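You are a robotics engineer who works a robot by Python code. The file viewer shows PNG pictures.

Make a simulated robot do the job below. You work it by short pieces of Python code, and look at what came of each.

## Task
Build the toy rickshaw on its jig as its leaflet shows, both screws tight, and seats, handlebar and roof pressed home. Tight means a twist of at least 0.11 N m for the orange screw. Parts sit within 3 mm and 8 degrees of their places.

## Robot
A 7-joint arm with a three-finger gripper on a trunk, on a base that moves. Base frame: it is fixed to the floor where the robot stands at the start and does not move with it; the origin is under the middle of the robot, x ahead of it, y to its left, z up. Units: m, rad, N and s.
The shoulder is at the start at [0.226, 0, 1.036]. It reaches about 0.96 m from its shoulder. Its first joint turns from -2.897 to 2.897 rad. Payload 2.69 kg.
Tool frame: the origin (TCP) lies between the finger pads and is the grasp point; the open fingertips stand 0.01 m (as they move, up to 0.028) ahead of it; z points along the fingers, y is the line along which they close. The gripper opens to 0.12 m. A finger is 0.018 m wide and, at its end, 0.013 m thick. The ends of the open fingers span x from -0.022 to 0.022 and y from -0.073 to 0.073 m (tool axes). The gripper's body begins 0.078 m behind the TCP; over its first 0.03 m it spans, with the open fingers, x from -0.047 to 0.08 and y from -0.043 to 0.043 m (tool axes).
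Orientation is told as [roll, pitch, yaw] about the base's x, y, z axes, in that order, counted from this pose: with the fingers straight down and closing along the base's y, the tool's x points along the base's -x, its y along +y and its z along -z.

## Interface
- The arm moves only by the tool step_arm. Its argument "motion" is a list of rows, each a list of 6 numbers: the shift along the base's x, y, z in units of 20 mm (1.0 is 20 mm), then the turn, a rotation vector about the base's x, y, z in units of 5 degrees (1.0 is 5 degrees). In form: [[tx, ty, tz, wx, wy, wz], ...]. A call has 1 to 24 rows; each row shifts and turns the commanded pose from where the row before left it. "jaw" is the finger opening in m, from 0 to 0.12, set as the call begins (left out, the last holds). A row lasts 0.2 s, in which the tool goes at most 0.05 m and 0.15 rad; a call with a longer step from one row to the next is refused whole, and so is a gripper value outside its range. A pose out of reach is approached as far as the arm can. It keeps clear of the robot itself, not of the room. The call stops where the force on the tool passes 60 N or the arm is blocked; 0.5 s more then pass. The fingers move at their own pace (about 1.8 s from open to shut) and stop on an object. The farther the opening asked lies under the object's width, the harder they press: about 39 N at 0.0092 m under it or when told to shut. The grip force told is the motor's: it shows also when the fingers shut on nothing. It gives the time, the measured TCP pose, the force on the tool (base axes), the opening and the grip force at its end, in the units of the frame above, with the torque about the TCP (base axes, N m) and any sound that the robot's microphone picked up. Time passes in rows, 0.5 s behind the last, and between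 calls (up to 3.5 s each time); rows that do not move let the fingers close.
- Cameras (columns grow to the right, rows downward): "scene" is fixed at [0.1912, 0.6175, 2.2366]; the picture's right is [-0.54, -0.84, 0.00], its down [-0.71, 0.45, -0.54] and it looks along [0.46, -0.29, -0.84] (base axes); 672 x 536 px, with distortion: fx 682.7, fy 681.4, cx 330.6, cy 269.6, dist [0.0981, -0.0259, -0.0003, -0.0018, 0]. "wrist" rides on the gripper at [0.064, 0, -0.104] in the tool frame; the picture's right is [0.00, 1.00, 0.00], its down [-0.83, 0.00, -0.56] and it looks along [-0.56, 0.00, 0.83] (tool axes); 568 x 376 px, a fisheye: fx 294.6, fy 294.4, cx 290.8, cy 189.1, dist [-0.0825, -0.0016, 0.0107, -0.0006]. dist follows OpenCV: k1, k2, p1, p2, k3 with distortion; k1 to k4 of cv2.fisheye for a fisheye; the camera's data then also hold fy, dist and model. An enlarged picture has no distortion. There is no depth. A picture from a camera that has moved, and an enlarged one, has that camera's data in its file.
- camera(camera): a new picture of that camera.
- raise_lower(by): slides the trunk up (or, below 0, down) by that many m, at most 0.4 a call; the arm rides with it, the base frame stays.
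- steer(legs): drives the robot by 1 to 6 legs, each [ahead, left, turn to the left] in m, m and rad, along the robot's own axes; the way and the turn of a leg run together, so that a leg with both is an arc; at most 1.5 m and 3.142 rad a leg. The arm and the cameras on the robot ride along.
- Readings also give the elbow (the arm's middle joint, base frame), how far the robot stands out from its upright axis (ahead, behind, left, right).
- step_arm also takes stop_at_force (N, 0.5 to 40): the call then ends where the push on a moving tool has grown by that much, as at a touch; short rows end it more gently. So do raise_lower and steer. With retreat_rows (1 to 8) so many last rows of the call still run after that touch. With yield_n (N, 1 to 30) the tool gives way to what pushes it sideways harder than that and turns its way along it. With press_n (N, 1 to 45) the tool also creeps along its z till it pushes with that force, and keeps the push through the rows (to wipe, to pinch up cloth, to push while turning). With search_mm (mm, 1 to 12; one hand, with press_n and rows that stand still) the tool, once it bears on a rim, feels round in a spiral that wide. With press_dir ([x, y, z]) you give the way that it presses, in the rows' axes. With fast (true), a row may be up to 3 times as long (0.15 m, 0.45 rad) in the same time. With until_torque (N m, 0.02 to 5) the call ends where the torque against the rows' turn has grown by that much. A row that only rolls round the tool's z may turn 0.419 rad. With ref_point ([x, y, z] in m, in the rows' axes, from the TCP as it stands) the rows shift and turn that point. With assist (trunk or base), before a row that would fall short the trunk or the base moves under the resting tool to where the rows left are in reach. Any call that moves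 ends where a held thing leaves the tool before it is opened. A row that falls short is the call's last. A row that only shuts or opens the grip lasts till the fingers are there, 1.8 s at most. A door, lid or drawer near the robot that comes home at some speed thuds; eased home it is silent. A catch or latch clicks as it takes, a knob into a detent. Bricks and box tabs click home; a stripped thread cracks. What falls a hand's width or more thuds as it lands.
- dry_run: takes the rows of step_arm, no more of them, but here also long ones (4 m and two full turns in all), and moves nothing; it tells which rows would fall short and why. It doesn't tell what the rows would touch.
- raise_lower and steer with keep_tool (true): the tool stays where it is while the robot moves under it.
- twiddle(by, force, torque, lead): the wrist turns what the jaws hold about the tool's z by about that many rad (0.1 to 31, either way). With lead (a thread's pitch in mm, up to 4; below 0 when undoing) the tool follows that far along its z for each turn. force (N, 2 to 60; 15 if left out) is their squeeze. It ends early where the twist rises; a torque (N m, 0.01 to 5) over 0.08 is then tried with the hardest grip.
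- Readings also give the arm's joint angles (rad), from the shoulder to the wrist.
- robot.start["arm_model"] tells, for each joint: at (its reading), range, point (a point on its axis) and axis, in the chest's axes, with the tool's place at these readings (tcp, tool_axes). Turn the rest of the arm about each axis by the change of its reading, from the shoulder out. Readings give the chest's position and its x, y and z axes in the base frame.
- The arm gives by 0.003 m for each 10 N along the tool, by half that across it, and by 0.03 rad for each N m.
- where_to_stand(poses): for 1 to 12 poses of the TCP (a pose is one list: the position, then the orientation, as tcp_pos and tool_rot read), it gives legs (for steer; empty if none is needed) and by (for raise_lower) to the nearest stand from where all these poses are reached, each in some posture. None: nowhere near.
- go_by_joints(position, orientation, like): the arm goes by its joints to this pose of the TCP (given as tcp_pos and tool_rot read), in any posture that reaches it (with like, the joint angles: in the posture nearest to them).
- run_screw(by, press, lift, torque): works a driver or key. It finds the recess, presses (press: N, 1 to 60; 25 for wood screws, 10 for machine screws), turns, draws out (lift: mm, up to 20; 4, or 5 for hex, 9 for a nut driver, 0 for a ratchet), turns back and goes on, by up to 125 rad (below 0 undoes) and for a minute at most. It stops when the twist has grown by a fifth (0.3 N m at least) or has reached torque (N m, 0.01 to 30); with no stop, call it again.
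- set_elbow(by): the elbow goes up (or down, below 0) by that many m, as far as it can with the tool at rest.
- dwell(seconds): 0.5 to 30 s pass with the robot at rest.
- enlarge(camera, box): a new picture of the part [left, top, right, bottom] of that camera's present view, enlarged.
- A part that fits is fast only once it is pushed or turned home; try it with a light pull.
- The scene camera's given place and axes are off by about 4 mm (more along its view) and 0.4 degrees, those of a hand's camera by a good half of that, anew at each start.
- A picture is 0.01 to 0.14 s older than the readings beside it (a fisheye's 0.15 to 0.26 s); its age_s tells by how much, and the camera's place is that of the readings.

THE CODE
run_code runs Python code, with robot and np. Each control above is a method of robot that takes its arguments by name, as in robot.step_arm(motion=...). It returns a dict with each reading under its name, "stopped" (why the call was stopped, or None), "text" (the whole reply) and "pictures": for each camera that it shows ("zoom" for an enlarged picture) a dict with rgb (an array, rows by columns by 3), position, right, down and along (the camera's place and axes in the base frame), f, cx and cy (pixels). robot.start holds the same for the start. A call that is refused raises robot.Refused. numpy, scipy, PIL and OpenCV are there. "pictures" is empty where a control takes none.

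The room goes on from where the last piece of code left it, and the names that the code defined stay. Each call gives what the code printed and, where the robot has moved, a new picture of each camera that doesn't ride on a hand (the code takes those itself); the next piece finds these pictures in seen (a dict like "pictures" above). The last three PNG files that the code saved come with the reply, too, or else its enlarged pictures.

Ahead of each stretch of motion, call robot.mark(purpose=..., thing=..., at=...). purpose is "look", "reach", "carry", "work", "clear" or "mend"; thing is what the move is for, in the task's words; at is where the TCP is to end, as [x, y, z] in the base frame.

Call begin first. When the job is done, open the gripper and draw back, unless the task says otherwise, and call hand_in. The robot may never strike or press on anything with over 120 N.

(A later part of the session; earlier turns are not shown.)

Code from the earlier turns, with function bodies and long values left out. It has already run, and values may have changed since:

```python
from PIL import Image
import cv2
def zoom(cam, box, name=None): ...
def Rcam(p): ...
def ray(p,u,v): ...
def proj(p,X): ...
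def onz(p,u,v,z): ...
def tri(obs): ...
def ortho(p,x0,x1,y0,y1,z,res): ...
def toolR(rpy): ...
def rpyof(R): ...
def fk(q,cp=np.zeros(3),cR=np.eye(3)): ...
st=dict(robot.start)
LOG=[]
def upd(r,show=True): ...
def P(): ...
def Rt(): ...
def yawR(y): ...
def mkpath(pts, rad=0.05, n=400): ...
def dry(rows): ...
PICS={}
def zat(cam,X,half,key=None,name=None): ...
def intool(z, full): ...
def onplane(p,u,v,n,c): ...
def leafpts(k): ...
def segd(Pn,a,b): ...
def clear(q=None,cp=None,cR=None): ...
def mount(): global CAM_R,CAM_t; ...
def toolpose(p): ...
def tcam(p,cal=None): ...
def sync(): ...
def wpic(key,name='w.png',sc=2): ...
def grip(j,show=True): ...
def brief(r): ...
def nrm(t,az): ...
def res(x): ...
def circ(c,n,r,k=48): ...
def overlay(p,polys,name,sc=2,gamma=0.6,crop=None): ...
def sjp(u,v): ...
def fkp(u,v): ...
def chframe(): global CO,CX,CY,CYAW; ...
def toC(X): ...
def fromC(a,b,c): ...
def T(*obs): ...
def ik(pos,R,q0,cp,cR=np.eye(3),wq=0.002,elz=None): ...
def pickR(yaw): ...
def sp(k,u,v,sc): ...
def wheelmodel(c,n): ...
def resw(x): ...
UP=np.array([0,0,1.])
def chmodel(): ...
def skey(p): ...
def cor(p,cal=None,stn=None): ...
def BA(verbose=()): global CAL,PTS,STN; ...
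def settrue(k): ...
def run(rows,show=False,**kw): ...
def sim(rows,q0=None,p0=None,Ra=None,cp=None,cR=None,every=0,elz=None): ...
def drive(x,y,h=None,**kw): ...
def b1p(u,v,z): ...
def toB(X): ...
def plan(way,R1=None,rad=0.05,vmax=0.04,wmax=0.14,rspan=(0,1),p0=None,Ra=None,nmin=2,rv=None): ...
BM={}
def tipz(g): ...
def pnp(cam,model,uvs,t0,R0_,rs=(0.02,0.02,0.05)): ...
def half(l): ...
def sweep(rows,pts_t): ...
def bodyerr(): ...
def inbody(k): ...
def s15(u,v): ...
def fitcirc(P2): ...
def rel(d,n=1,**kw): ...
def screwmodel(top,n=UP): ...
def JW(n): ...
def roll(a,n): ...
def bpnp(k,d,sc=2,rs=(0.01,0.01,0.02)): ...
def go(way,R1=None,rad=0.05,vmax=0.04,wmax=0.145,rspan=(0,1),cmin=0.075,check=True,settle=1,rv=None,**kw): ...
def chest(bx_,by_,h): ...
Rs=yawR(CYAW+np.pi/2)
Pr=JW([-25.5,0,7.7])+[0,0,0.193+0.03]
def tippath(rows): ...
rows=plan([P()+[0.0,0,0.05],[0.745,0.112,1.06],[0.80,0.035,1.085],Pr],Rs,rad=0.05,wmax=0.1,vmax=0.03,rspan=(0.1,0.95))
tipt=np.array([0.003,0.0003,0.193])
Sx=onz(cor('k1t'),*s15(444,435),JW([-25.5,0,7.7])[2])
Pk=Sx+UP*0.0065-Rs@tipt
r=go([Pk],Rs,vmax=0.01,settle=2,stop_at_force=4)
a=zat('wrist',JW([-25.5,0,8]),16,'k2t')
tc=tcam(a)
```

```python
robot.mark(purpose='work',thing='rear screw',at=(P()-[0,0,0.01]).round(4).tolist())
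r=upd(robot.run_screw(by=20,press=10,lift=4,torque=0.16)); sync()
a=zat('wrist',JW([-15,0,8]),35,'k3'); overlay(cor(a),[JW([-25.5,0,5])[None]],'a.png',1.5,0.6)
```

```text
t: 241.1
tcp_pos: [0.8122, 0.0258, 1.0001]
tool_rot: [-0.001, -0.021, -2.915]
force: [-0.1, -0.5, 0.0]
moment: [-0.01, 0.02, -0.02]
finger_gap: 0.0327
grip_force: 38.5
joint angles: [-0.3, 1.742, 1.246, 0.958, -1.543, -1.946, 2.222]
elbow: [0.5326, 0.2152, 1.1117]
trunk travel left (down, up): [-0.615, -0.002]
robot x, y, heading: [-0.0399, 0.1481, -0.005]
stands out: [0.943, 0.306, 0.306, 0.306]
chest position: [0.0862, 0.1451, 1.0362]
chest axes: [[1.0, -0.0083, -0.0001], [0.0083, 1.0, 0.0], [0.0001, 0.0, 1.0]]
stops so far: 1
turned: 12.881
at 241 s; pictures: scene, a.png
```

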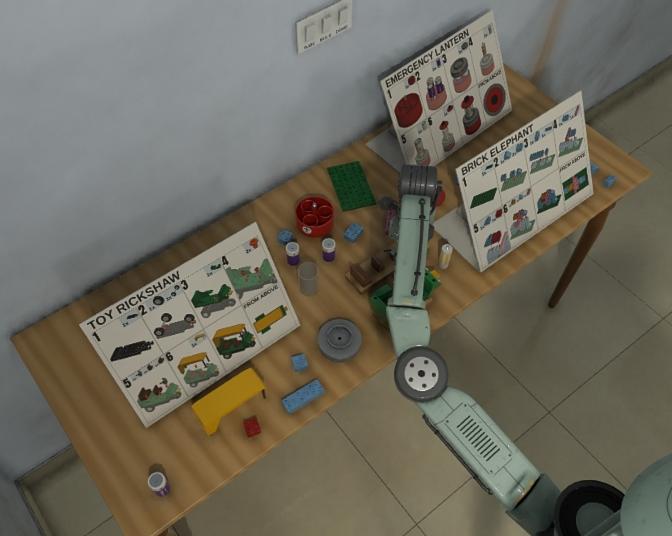

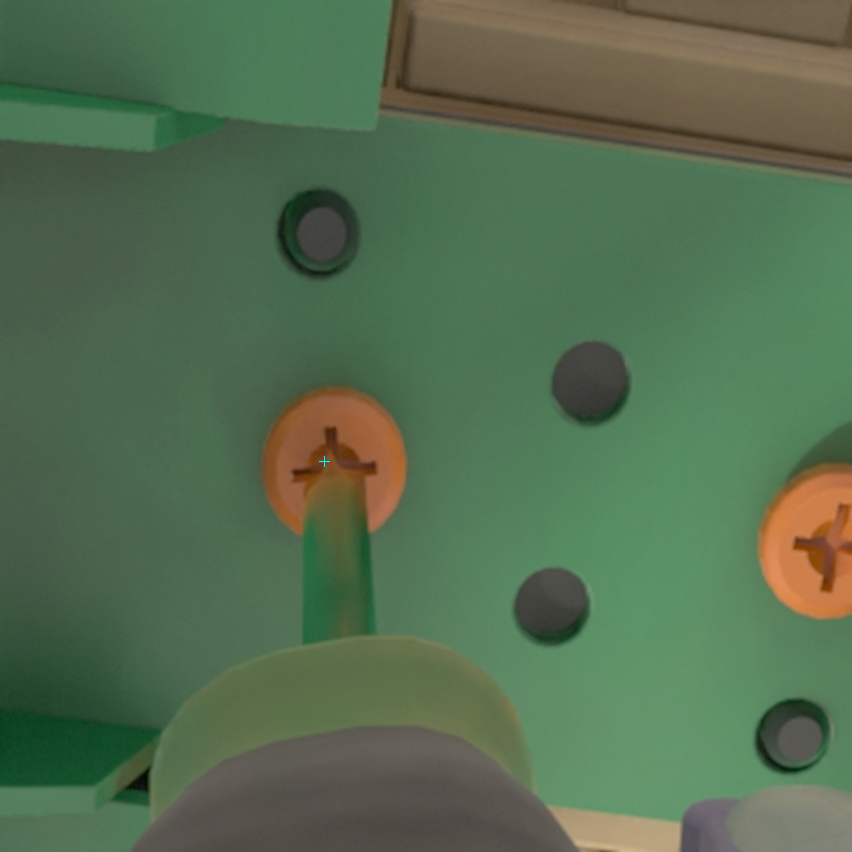

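```python
r=upd(robot.run_screw(by=8,press=10,lift=4,torque=0.16)); sync()
a=zat('wrist',JW([-5,0,8]),42,'k4'); overlay(cor(a),[JW([-25.5,0,5])[None]],'a.png',1.5,0.6)
```

```text
t: 256.8
tcp_pos: [0.81, 0.0271, 0.9968]
tool_rot: [-0.008, -0.023, -0.448]
force: [0.5, 0.7, 1.9]
moment: [-0.02, -0.04, 0.04]
finger_gap: 0.0327
grip_force: 38.5
joint angles: [-0.361, 1.789, 1.353, 1.044, -1.655, -1.843, -0.278]
elbow: [0.5246, 0.2309, 1.1226]
trunk travel left (down, up): [-0.615, -0.002]
robot x, y, heading: [-0.0399, 0.1482, -0.005]
stands out: [0.899, 0.306, 0.306, 0.306]
chest position: [0.0855, 0.1459, 1.039]
chest axes: [[1.0, -0.0082, 0.0003], [0.0082, 1.0, -0.0002], [-0.0003, 0.0002, 1.0]]
stops so far: 1
turned: 3.683
stopped: the twist has grown
at 257 s; pictures: scene, a.png
```

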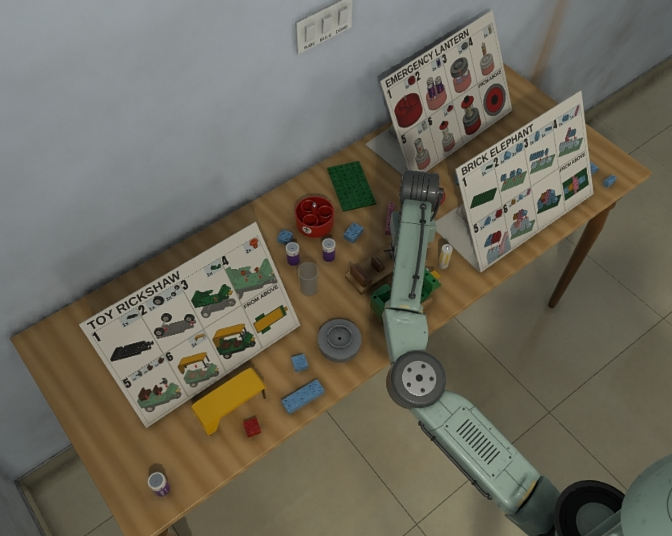

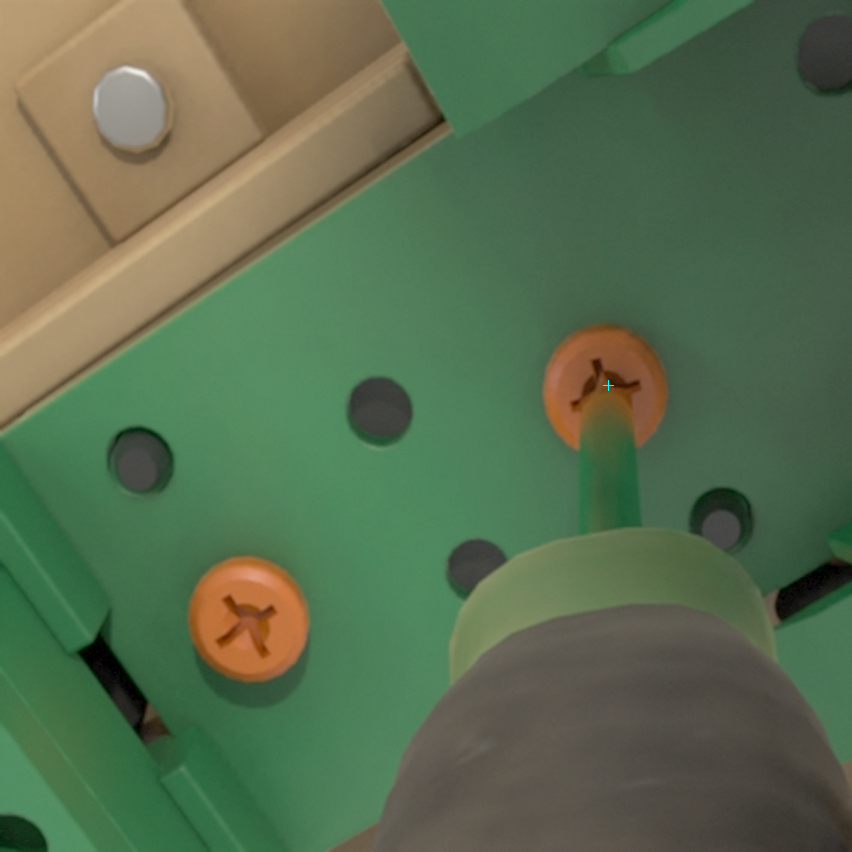

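```python
def nip(n=16,da=0.015,ut=0.13):
    rows=[[0]*6]*3+[[0,0,0,0,0,-da/np.radians(5)]]*n
    y0=st['tool_rot'][2]
    r=upd(robot.step_arm(motion=rows,press_n=10,until_torque=ut,ref_point=(Rt()@tipt).tolist())); sync()
    M=np.array(r['moment'])-np.cross(Rt()@tipt,r['force']); print('turned',y0-st['tool_rot'][2],'twist about the tip',M[2]); return r
r=nip()
a=zat('wrist',JW([-5,0,8]),42,'k5'); overlay(cor(a),[JW([-25.5,0,5])[None]],'a.png',1.5,0.6)
```

```text
t: 261.3
tcp_pos: [0.8107, 0.0262, 0.995]
tool_rot: [-0.001, -0.016, -0.547]
force: [0.2, -0.3, 0.4]
moment: [-0.06, -0.02, 0.16]
finger_gap: 0.0327
grip_force: 38.8
joint angles: [-0.351, 1.784, 1.344, 1.033, -1.642, -1.855, -0.178]
elbow: [0.5267, 0.2321, 1.1225]
joints allow a turn about the tool's z of: [3.142, -2.793]
trunk travel left (down, up): [-0.615, -0.002]
robot x, y, heading: [-0.0399, 0.1481, -0.005]
stands out: [0.901, 0.306, 0.306, 0.306]
chest position: [0.0856, 0.1457, 1.0389]
chest axes: [[1.0, -0.0083, 0.0001], [0.0083, 1.0, 0.0], [-0.0001, 0.0, 1.0]]
stops so far: 1
stopped in row 11: the torque grew by the amount asked; the commanded pose is now the measured one
turned 0.0978116208106059 twist about the tip 0.16003080002998657
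at 261 s; pictures: scene, a.png
```

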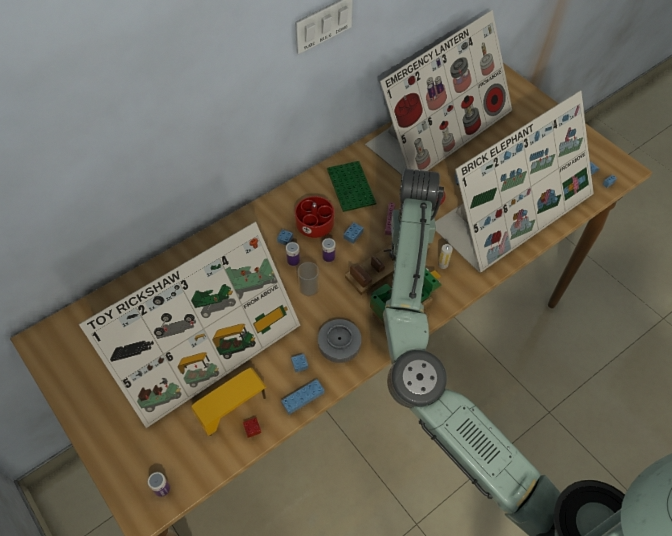

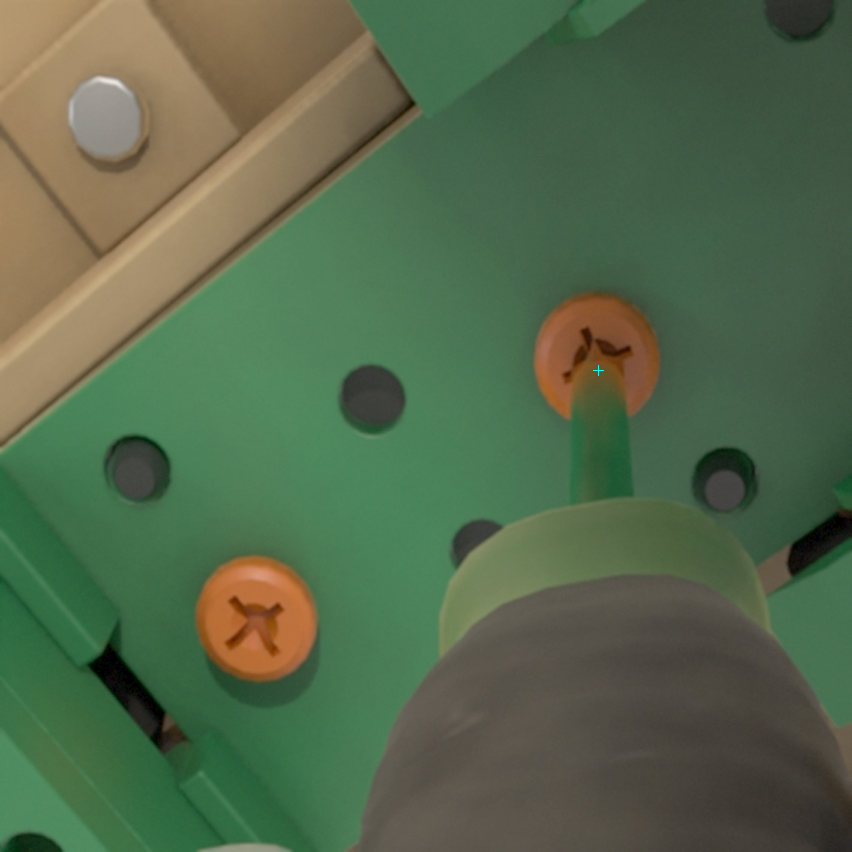

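```python
print(P(), rpyof(Rt()))
print(JW([25.5,0,8.4]), JW([-25.5,0,5]), P()+Rt()@tipt)
```

```text
[0.8099 0.026  0.9954] [-0.0021 -0.0179 -0.5485]
[ 0.8159 -0.0256  0.8086] [0.8114 0.0252 0.8052] [0.8102 0.0257 0.8024]
at 261 s; pictures: none, as the robot has not moved
```

```python
wpic('f0','w.png')
z=zat('wrist',JW([0,0,5]),50,'f0z','z.png')
z2=zat('scene',JW([0,0,5]),50,'f0s','z2.png')
print(z['rgb'].shape)
```

```text
(568, 568, 3)
at 261 s; pictures: w.png, z.png, z2.png
```

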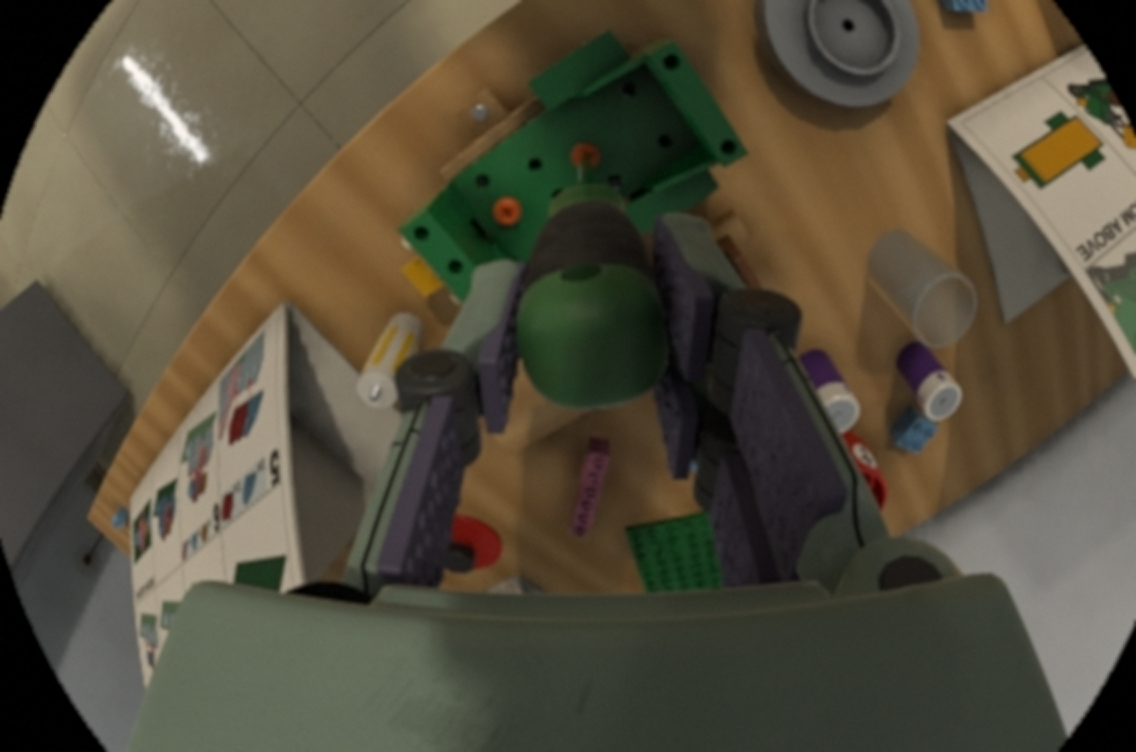

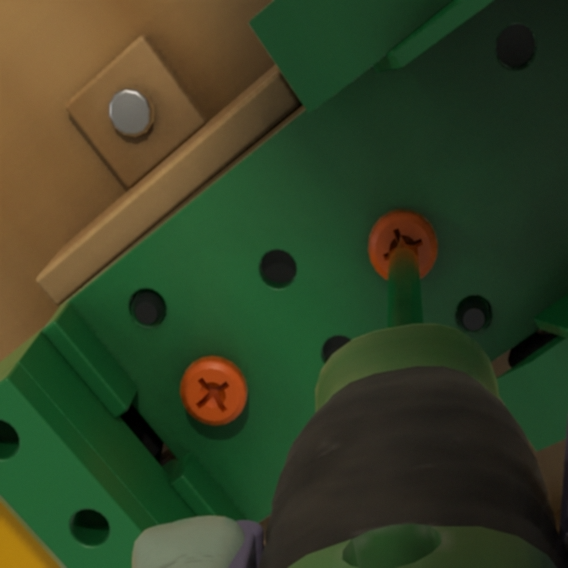

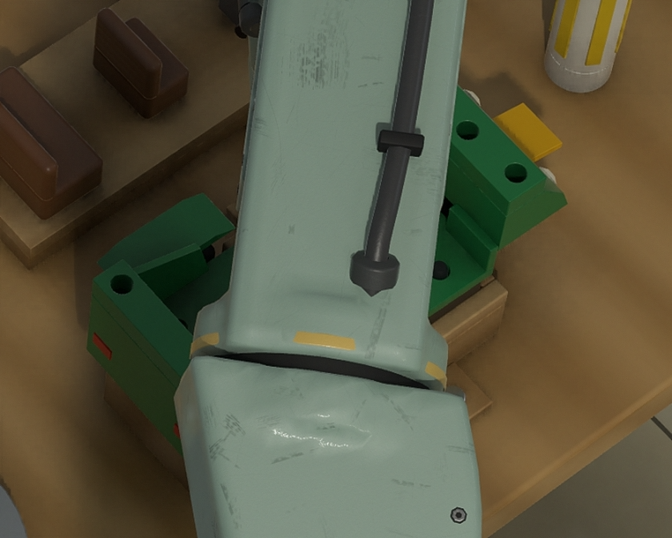

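```python
Rf=yawR(-0.547+0.10)
tgt=JW([25.5,0,8.4+6.5])
Pf=tgt-Rf@tipt
robot.mark(purpose='reach',thing='front orange screw (with the screwdriver)',at=Pf.tolist())
p=P()
way=[p+[0,0,0.028],Pf+[0,0,0.016],Pf]
rows=plan(way,Rf,rad=0.01,vmax=0.012,wmax=0.03,rspan=(0,0.6))
print(len(rows)); 
tp=tippath(rows)
print(tp if tp is not None else '')
```

```text
11
[[-27, -2, 11], [-27, -2, 16], [-27, -3, 25], [-24, -3, 35], [-13, -3, 36], [-2, -2, 36], [9, -1, 36], [20, -1, 36], [25, 0, 29], [25, 0, 23], [25, 0, 21]]
at 261 s; pictures: none, as the robot has not moved
```

```python
r=go(way,Rf,rad=0.01,vmax=0.012,wmax=0.03,rspan=(0,0.6),settle=2)
z=zat('wrist',JW([10,0,5]),47,'f1z','z.png')
print(toC(P()+Rt()@tipt))
```

```text
10 [ 0.8185 -0.0271  1.0081] [-0.17  1.82  1.38  0.83 -1.63 -1.88 -0.26] 0.0 elb [0.53 0.17 1.13] {'rick': 0.35, 'ele': 0.202, 'lan': 0.451}
rows 11 emax 0.0 cmin 0.202
{'stopped': None, 't': 264.1, 'tcp_pos': [0.821, -0.0264, 1.0089], 'tool_rot': [-0.005, 0.0, -0.447], 'force': [-0.4, -0.1, -0.4], 'moment': [0.02, 0.0, 0.0], 'finger_gap': 0.0327, 'grip_force': 38.4, 'joint angles': [-0.166, 1.819, 1.379, 0.812, -1.63, -1.878, -0.241], 'elbow': [0.5317, 0.1669, 1.1343]} ['mean force: [0.17, -0.11, -1.05]']
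[25.451   2.1846 20.8045]
at 264 s; pictures: scene, z.png
```

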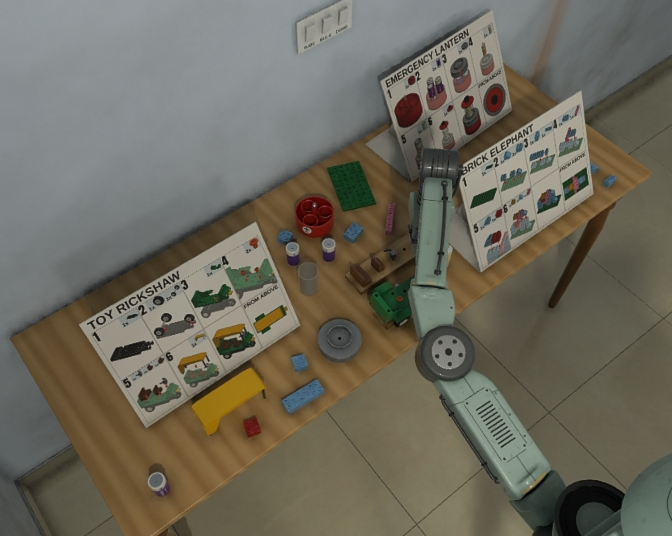

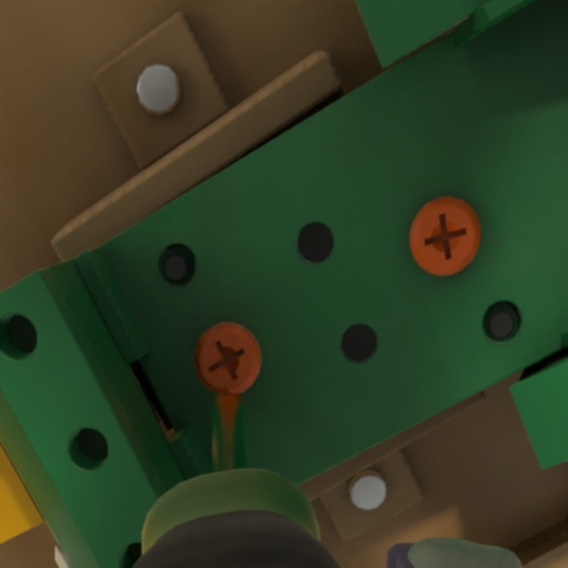

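```python
t,R=bpnp('f1z',{'B_p1':(177,264),'B_s2':(315,242),'B_s1':(359,342),'B_p2':(502,321),'D_M':(88,448),'D_R':(17,337)},sc=1)
S=t+R@np.array([25.5,0,8.4])/1000
print('screw (model) in tool',S, 'tipt',tipt)
c=tcam('f1z')
o,d=ray(c,227,360); Sx=o+d*(S[2]-o[2])/d[2]; print('screw seen in tool',Sx)
print('tip proj',proj(c,tipt))
im=cv2.resize(PICS['f1z']['rgb'][300:480,150:310],None,fx=5,fy=5,interpolation=cv2.INTER_CUBIC); im=(255*(im/255.)**0.6).astype(np.uint8); Image.fromarray(im).save('z.png')
print(BM['B_s1'],BM['B_s2'],BM['D_R'])
```

```text
pnp t [0.0208 0.0235 0.2014] rot [-0.0867 -0.0519  0.0501] rms px 1.819309498848169
body vs map (mm, rad, chassis axes) [-3.2758 -0.9123  6.5619] [ 0.089   0.0477 -0.0501]
screw (model) in tool [0.0093 0.0003 0.1944] tipt [0.003  0.0003 0.193 ]
screw seen in tool [0.0089 0.0005 0.1944]
tip proj [[225.9904 390.2799]]
[-0.5 11.  -0. ] [ -0.5 -11.   -0. ] [ 54.5 -24.2  44.3]
at 264 s; pictures: z.png
```

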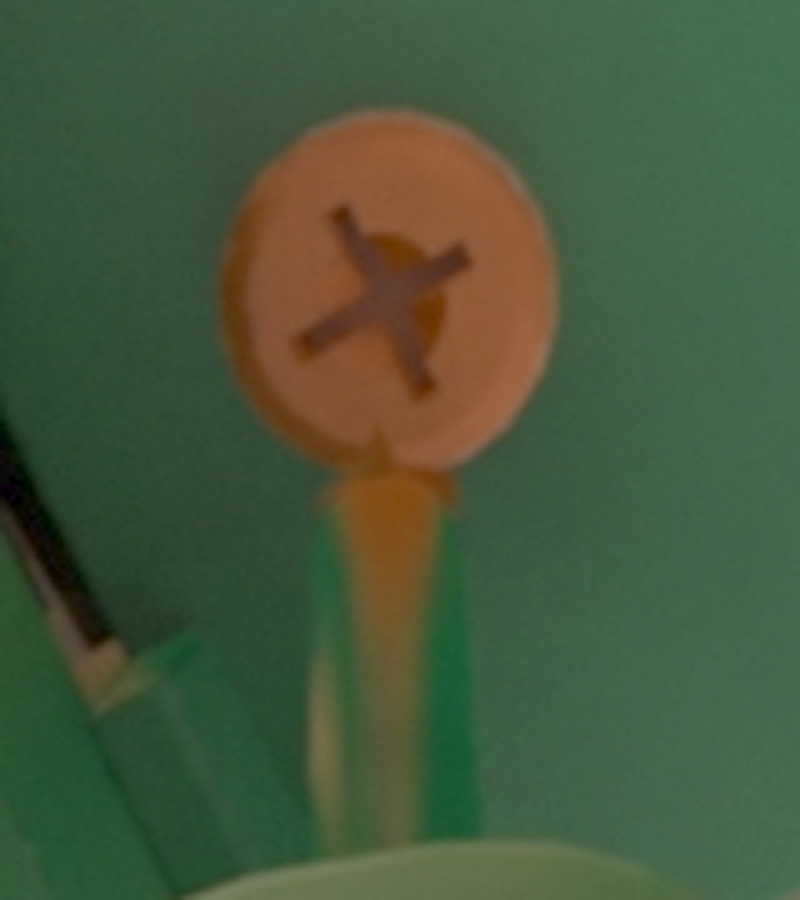

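```python
zs=(P()[2]-JW([25.5,0,8.4])[2])
o,d=ray(c,227,360); Sx=o+d*(zs-o[2])/d[2]
o,d=ray(c,225.8,388); Tx=o+d*(tipt[2]-o[2])/d[2]
dw=Rt()@(Sx-Tx); print(Sx,Tx,dw)
dw[2]=0
r=run([list(dw/0.02)+[0,0,0]]+[[0]*6]*2); brief(r); sync()
z=zat('wrist',JW([10,0,5]),47,'f2z','z.png')
print(toC(P()+Rt()@tipt)); c=tcam('f2z'); print(proj(c,tipt),proj(c,tipt+[0,0,0.0065]))
```

```text
[0.0079 0.0005 0.1996] [0.0035 0.0003 0.193 ] [-0.0039  0.0022 -0.0066]
{'stopped': None, 't': 264.9, 'tcp_pos': [0.8164, -0.024, 1.0107], 'tool_rot': [-0.005, 0.002, -0.447], 'force': [-0.3, -0.3, -0.8], 'moment': [-0.01, 0.02, 0.0], 'finger_gap': 0.0327, 'grip_force': 38.2, 'joint angles': [-0.188, 1.817, 1.37, 0.855, -1.635, -1.881, -0.264], 'elbow': [0.5314, 0.1725, 1.1359]} ['mean force: [-0.43, 0.16, -0.9]']
[20.916  -3.7145 22.0129]
[[230.9437 354.9131]] [[230.7142 348.3543]]
at 265 s; pictures: scene, z.png
```

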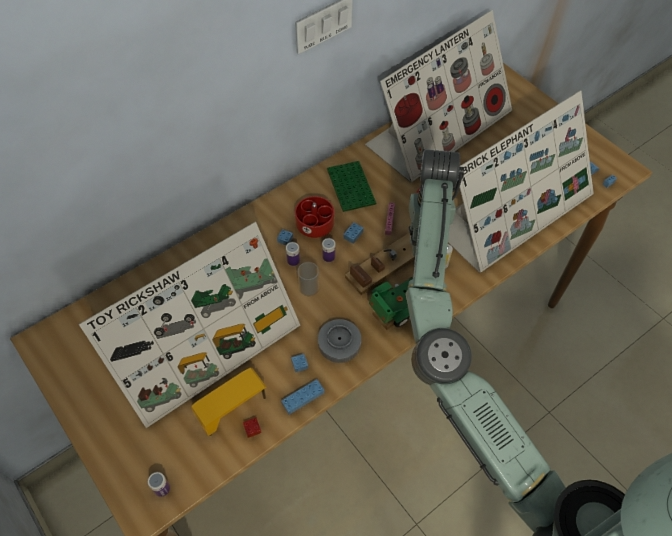

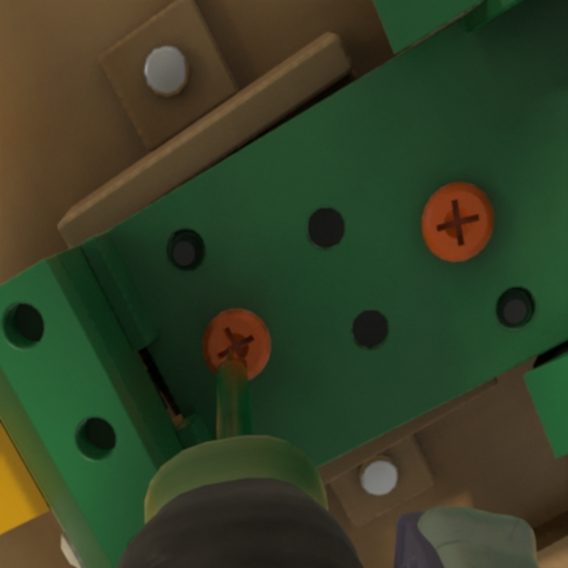

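```python
robot.mark(purpose='work',thing='front orange screw',at=(P()-[0,0,0.014]).tolist())
r=upd(robot.run_screw(by=22,press=10,lift=4,torque=0.16)); sync()
z=zat('wrist',JW([10,0,5]),47,'f3z','z.png')
print(toC(P()+Rt()@tipt))
```

```text
t: 328.3
tcp_pos: [0.8152, -0.0229, 1.0035]
tool_rot: [-0.006, -0.011, -2.755]
force: [0.5, 0.2, -0.1]
moment: [-0.02, 0.03, 0.05]
finger_gap: 0.0327
grip_force: 38.7
joint angles: [-0.171, 1.737, 1.216, 0.859, -1.475, -1.957, 2.047]
elbow: [0.5414, 0.1688, 1.1119]
trunk travel left (down, up): [-0.616, -0.002]
robot x, y, heading: [-0.0399, 0.1481, -0.005]
stands out: [0.943, 0.306, 0.306, 0.306]
chest position: [0.0862, 0.1447, 1.038]
chest axes: [[1.0, -0.0083, -0.0001], [0.0083, 1.0, 0.0], [0.0001, 0.0, 1.0]]
stops so far: 1
turned: 14.853
[21.6235  0.1329 14.4271]
at 328 s; pictures: scene, z.png
```

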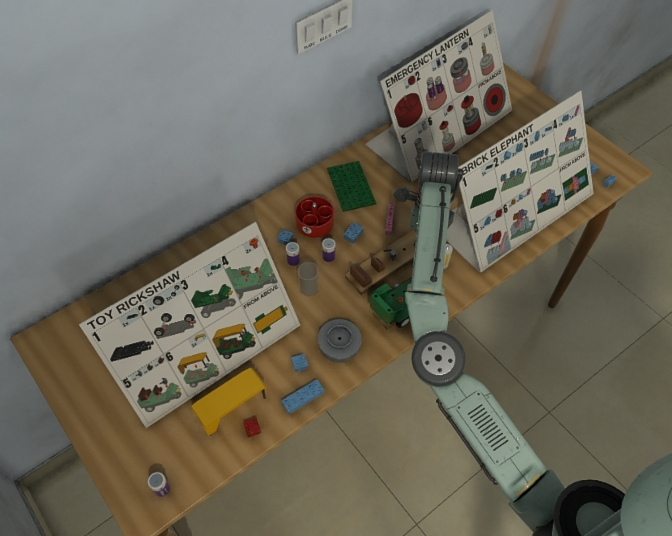

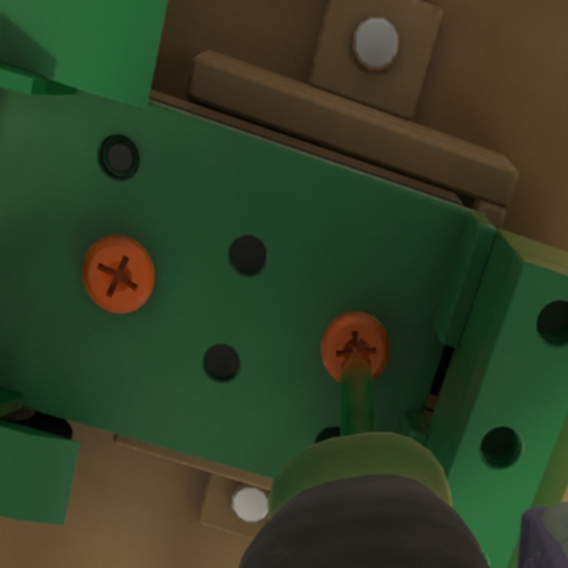

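```python
r=upd(robot.run_screw(by=15,press=10,lift=4,torque=0.16)); sync()
z=zat('wrist',JW([10,0,5]),47,'f4z','z.png')
print(toC(P()+Rt()@tipt))
```

```text
t: 345.2
tcp_pos: [0.8138, -0.0231, 0.9979]
tool_rot: [0.002, -0.004, -2.077]
force: [0.0, 0.5, 2.2]
moment: [-0.07, 0.0, 0.0]
finger_gap: 0.0327
grip_force: 38.7
joint angles: [-0.19, 1.723, 1.216, 0.904, -1.475, -1.941, 1.346]
elbow: [0.5419, 0.1748, 1.1059]
trunk travel left (down, up): [-0.616, -0.003]
robot x, y, heading: [-0.0399, 0.1481, -0.005]
stands out: [0.907, 0.306, 0.306, 0.306]
chest position: [0.0859, 0.1447, 1.038]
chest axes: [[1.0, -0.0083, 0.0003], [0.0083, 1.0, -0.0001], [-0.0003, 0.0001, 1.0]]
stops so far: 1
turned: 5.707
stopped: the twist has grown
[20.4353  0.5287  9.9971]
at 345 s; pictures: scene, z.png
```

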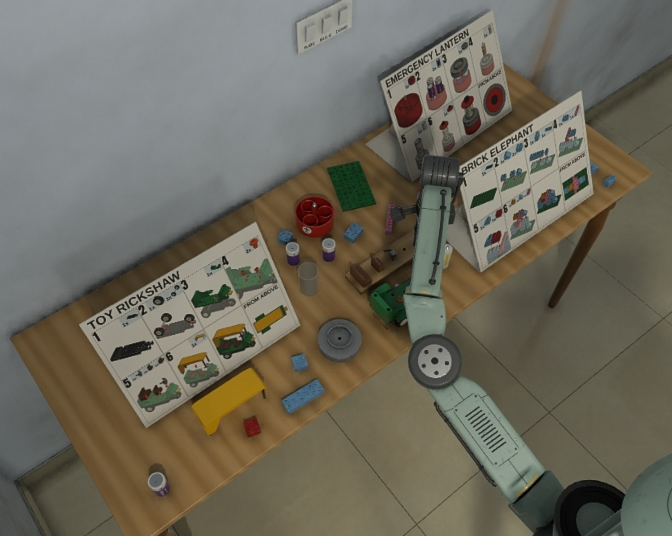

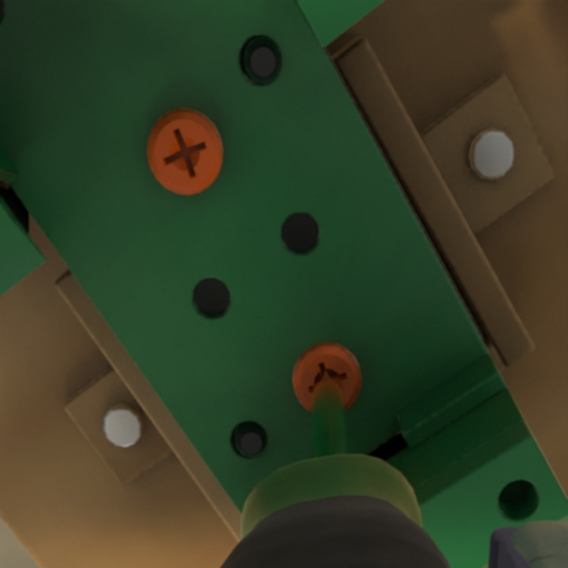

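```python
r=nip()
z=zat('wrist',JW([10,0,5]),47,'f5z','z.png')
print(toC(P()+Rt()@tipt))
```

```text
t: 349.5
tcp_pos: [0.8137, -0.0232, 0.9978]
tool_rot: [-0.001, -0.002, -2.318]
force: [-0.4, -0.6, 10.2]
moment: [0.04, -0.04, -0.03]
finger_gap: 0.0327
grip_force: 38.2
joint angles: [-0.187, 1.719, 1.208, 0.901, -1.463, -1.946, 1.59]
elbow: [0.5391, 0.1757, 1.106]
joints allow a turn about the tool's z of: [1.396, -4.538]
trunk travel left (down, up): [-0.616, -0.003]
robot x, y, heading: [-0.0399, 0.1481, -0.005]
stands out: [0.923, 0.306, 0.306, 0.306]
chest position: [0.086, 0.1456, 1.0396]
chest axes: [[1.0, -0.0083, 0.0008], [0.0083, 1.0, -0.0001], [-0.0008, 0.0001, 1.0]]
stops so far: 1
turned 0.24190655377005754 twist about the tip -0.02921038909284186
[21.6083  1.1786 11.3632]
at 350 s; pictures: scene, z.png
```

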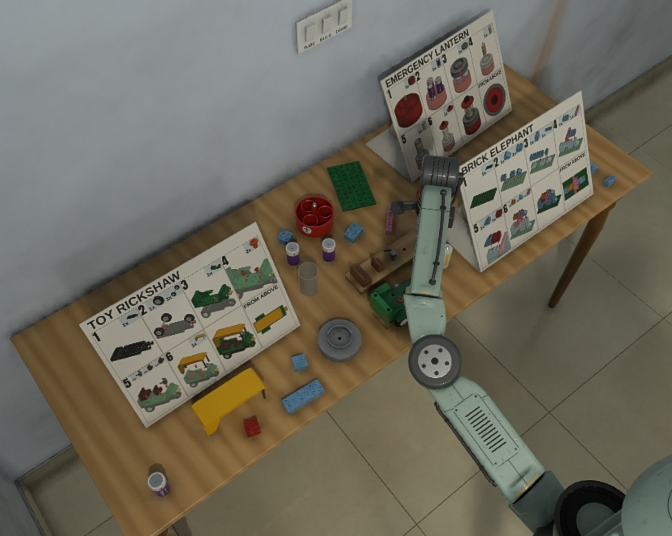

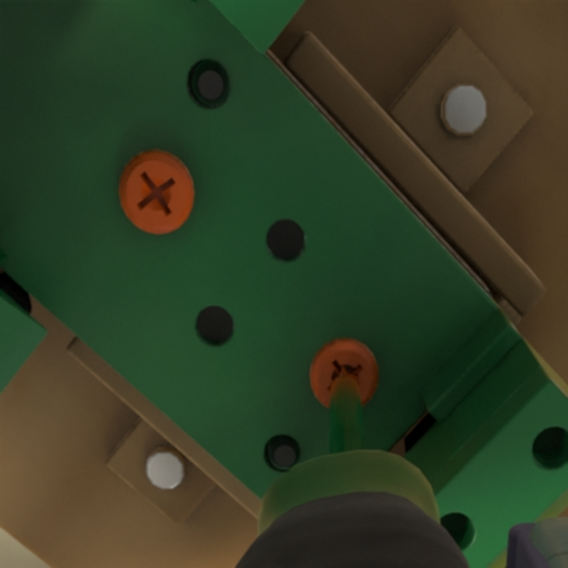

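```python
ims=[]
for k,(u,v) in [('f0z',(403,245)),('f3z',(355,348)),('f4z',(327,377)),('f5z',(344,373))]:
    im=cv2.resize(PICS[k]['rgb'][v-50:v+60,u-50:u+50],None,fx=4,fy=4,interpolation=cv2.INTER_CUBIC); ims.append((255*(im/255.)**0.6).astype(np.uint8))
Image.fromarray(np.hstack(ims)).save('z.png')
z2=zat('scene',JW([0,0,5]),45,'f5s','z2.png')
print(PICS['f0z']['tcp'],PICS['f3z']['tcp'],PICS['f4z']['tcp'],PICS['f5z']['tcp'])
for l in LOG[-12:]: print(l['t'],l['tcp_pos'],l['tool_rot'],l['force'],l['moment'],l['stopped'],l.get('turned'))
```

```text
[0.8099 0.026  0.9954] [ 0.8159 -0.0226  1.0019] [ 0.8144 -0.0223  0.9974] [ 0.8149 -0.0231  0.9988]
179.5 [0.6786, 0.1106, 0.778] [-0.056, -1.513, 0.145] [-0.8, 0.4, -0.2] [0.0, -0.04, -0.01] None None
180.5 [0.6785, 0.1106, 0.778] [-0.055, -1.514, 0.142] [-0.2, 0.4, 0.5] [-0.02, -0.02, -0.02] None None
185.2 [0.81, 0.0264, 1.0321] [-0.003, -0.006, 0.087] [0.2, -0.5, -0.5] [-0.03, -0.01, 0.02] None None
187.1 [0.8148, 0.0254, 1.007] [-0.002, 0.001, 0.087] [0.1, 0.3, -0.9] [0.03, 0.0, 0.01] None None
241.1 [0.8122, 0.0258, 1.0001] [-0.001, -0.021, -2.915] [-0.1, -0.5, 0.0] [-0.01, 0.02, -0.02] None 12.881
256.8 [0.81, 0.0271, 0.9968] [-0.008, -0.023, -0.448] [0.5, 0.7, 1.9] [-0.02, -0.04, 0.04] the twist has grown 3.683
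261.3 [0.8107, 0.0262, 0.995] [-0.001, -0.016, -0.547] [0.2, -0.3, 0.4] [-0.06, -0.02, 0.16] stopped in row 11: the torque grew by the amount asked; the commanded pose is now the measured one None
264.1 [0.821, -0.0264, 1.0089] [-0.005, 0.0, -0.447] [-0.4, -0.1, -0.4] [0.02, 0.0, 0.0] None None
264.9 [0.8164, -0.024, 1.0107] [-0.005, 0.002, -0.447] [-0.3, -0.3, -0.8] [-0.01, 0.02, 0.0] None None
328.3 [0.8152, -0.0229, 1.0035] [-0.006, -0.011, -2.755] [0.5, 0.2, -0.1] [-0.02, 0.03, 0.05] None 14.853
345.2 [0.8138, -0.0231, 0.9979] [0.002, -0.004, -2.077] [0.0, 0.5, 2.2] [-0.07, 0.0, 0.0] the twist has grown 5.707
349.5 [0.8137, -0.0232, 0.9978] [-0.001, -0.002, -2.318] [-0.4, -0.6, 10.2] [0.04, -0.04, -0.03] None None
at 350 s; pictures: z.png, z2.png
```

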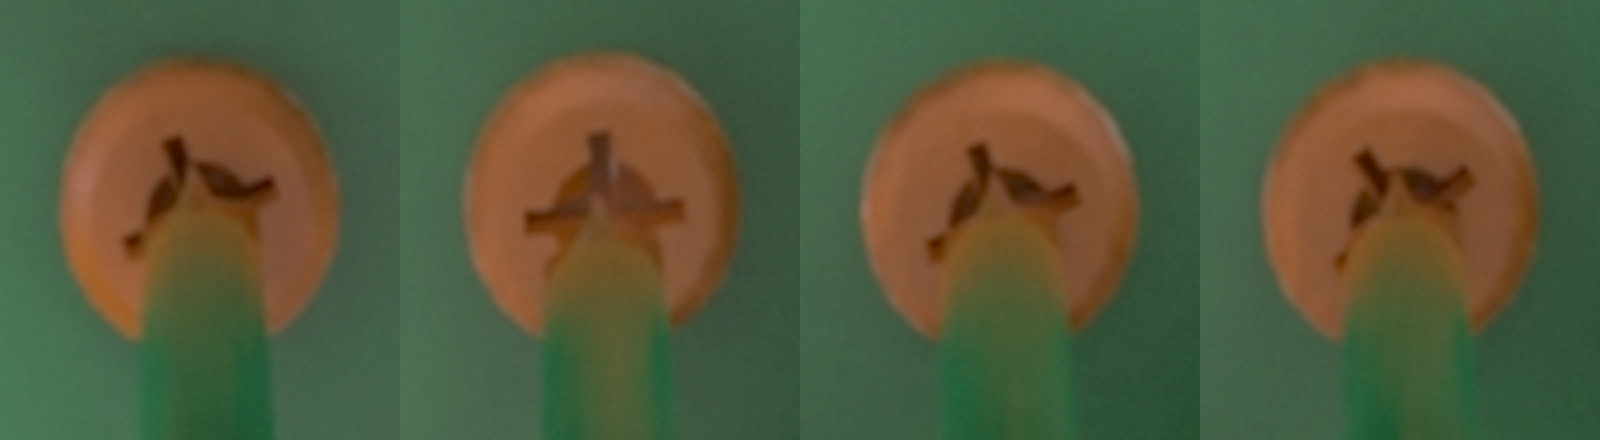

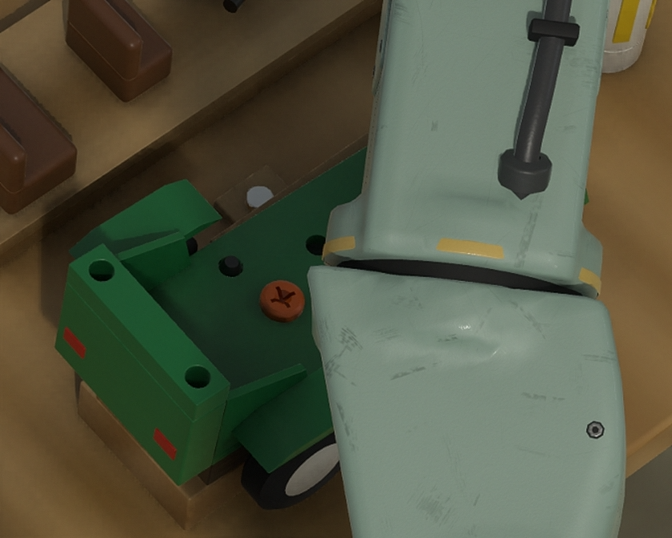

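```python
rows=[[0,0,0,0,0,0.08/np.radians(5)]]*5+[[0]*6]*3
r=upd(robot.step_arm(motion=rows,press_n=12,ref_point=(Rt()@tipt).tolist()),False); brief(r); sync()
z=zat('wrist',P()+Rt()@tipt,20,'f6z','z.png')
print(toC(P()+Rt()@tipt))
```

```text
{'stopped': None, 't': 351.2, 'tcp_pos': [0.8142, -0.0235, 0.9957], 'tool_rot': [0.001, -0.009, -1.923], 'force': [-0.2, 0.3, 11.0], 'moment': [0.06, 0.08, 0.02], 'finger_gap': 0.0327, 'grip_force': 38.7, 'joint angles': [-0.182, 1.705, 1.18, 0.894, -1.436, -1.957, 1.201], 'elbow': [0.5381, 0.1752, 1.1037]} ['mean force: [-0.29, 0.77, 10.79]']
[19.9002 -0.0936  9.3588]
at 351 s; pictures: scene, z.png
```

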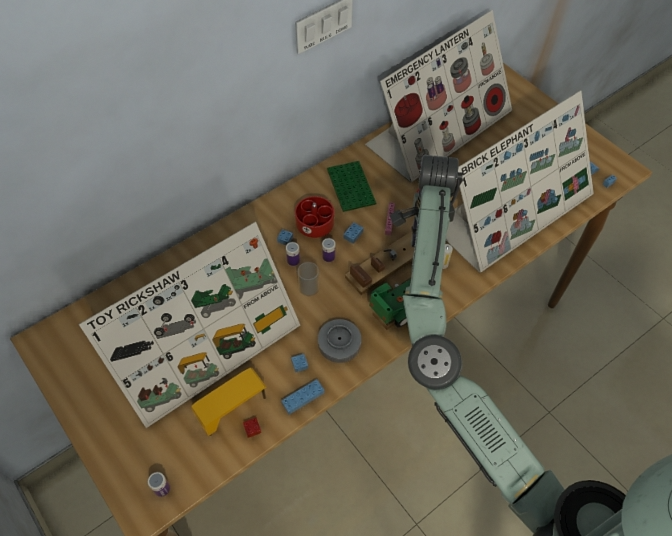

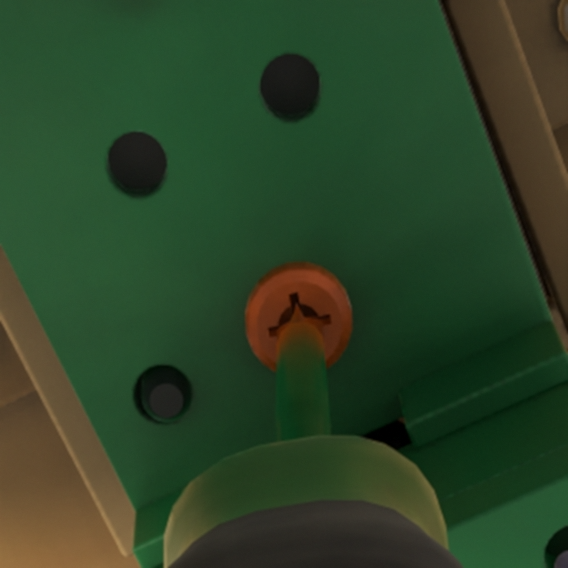

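```python
def nip(n=16,da=0.015,ut=0.13,pn=10,nz=3):
    rows=[[0]*6]*nz+[[0,0,0,0,0,-da/np.radians(5)]]*n
    y0=st['tool_rot'][2]
    r=upd(robot.step_arm(motion=rows,press_n=pn,until_torque=ut,ref_point=(Rt()@tipt).tolist())); sync()
    M=np.array(r['moment'])-np.cross(Rt()@tipt,r['force']); print('turned',y0-st['tool_rot'][2],'twist about the tip',M[2]); return r
r=nip(n=21,pn=15,nz=2)
z=zat('wrist',P()+Rt()@tipt,20,'f7z','z.png')
print(toC(P()+Rt()@tipt))
```

```text
t: 356.6
tcp_pos: [0.8138, -0.0239, 0.9957]
tool_rot: [0.002, -0.005, -2.058]
force: [-0.4, -0.6, 1.0]
moment: [-0.02, 0.14, 0.05]
finger_gap: 0.0327
grip_force: 39.0
joint angles: [-0.182, 1.702, 1.175, 0.902, -1.429, -1.962, 1.33]
elbow: [0.5425, 0.1721, 1.1004]
joints allow a turn about the tool's z of: [1.571, -4.363]
trunk travel left (down, up): [-0.616, -0.003]
robot x, y, heading: [-0.0399, 0.1481, -0.005]
stands out: [0.907, 0.306, 0.306, 0.306]
chest position: [0.0863, 0.1455, 1.0393]
chest axes: [[1.0, -0.0083, 0.0004], [0.0083, 1.0, -0.0001], [-0.0004, 0.0001, 1.0]]
stops so far: 1
stopped in row 13: the torque grew by the amount asked; the commanded pose is now the measured one
turned 0.13287849182539002 twist about the tip 0.050305662356983555
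[20.4757  2.0332  9.8839]
at 357 s; pictures: scene, z.png
```

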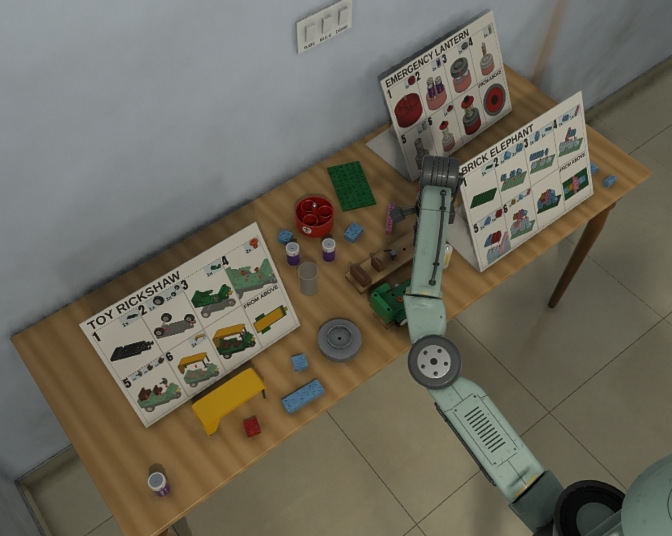

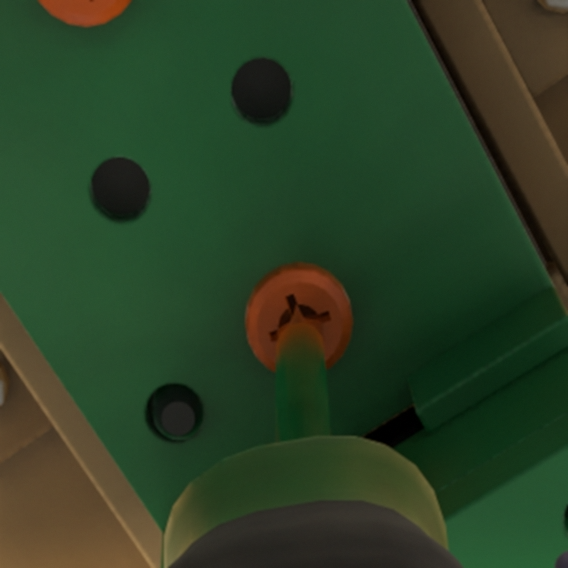

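```python
rows=[[0]*6]*3+[[0,0,0,0,0,-0.012/np.radians(5)]]*3+[[0]*6]*2
r=upd(robot.step_arm(motion=rows,press_n=14,until_torque=0.19,ref_point=(Rt()@tipt).tolist()),False); brief(r); sync()
def twist(r): return (np.array(r['moment'])-np.cross(Rt()@tipt,r['force']))[2]
print(twist(r))
r=upd(robot.dwell(seconds=0.5),False); brief(r); print(twist(r))
z=zat('wrist',P()+Rt()@tipt,20,'f8z','z.png')
```

```text
{'stopped': None, 't': 358.8, 'tcp_pos': [0.8139, -0.0233, 0.9969], 'tool_rot': [0.005, 0.0, -2.093], 'force': [0.3, -0.5, 12.9], 'moment': [0.05, 0.01, 0.14], 'finger_gap': 0.0327, 'grip_force': 38.3, 'joint angles': [-0.183, 1.698, 1.171, 0.911, -1.424, -1.96, 1.361], 'elbow': [0.5394, 0.1716, 1.098]} ['mean force: [-0.08, 0.21, 12.73]']
0.14172222210173652
{'stopped': None, 't': 359.3, 'tcp_pos': [0.8138, -0.0233, 0.9969], 'tool_rot': [0.005, 0.0, -2.093], 'force': [-0.9, 0.7, 11.7], 'moment': [0.06, 0.03, 0.18], 'finger_gap': 0.0327, 'grip_force': 38.8, 'joint angles': [-0.183, 1.698, 1.171, 0.911, -1.424, -1.96, 1.361], 'elbow': [0.5394, 0.1716, 1.098]} ['mean force: [0.04, 0.19, 12.78]']
0.176412781239795
at 359 s; pictures: scene, z.png
```

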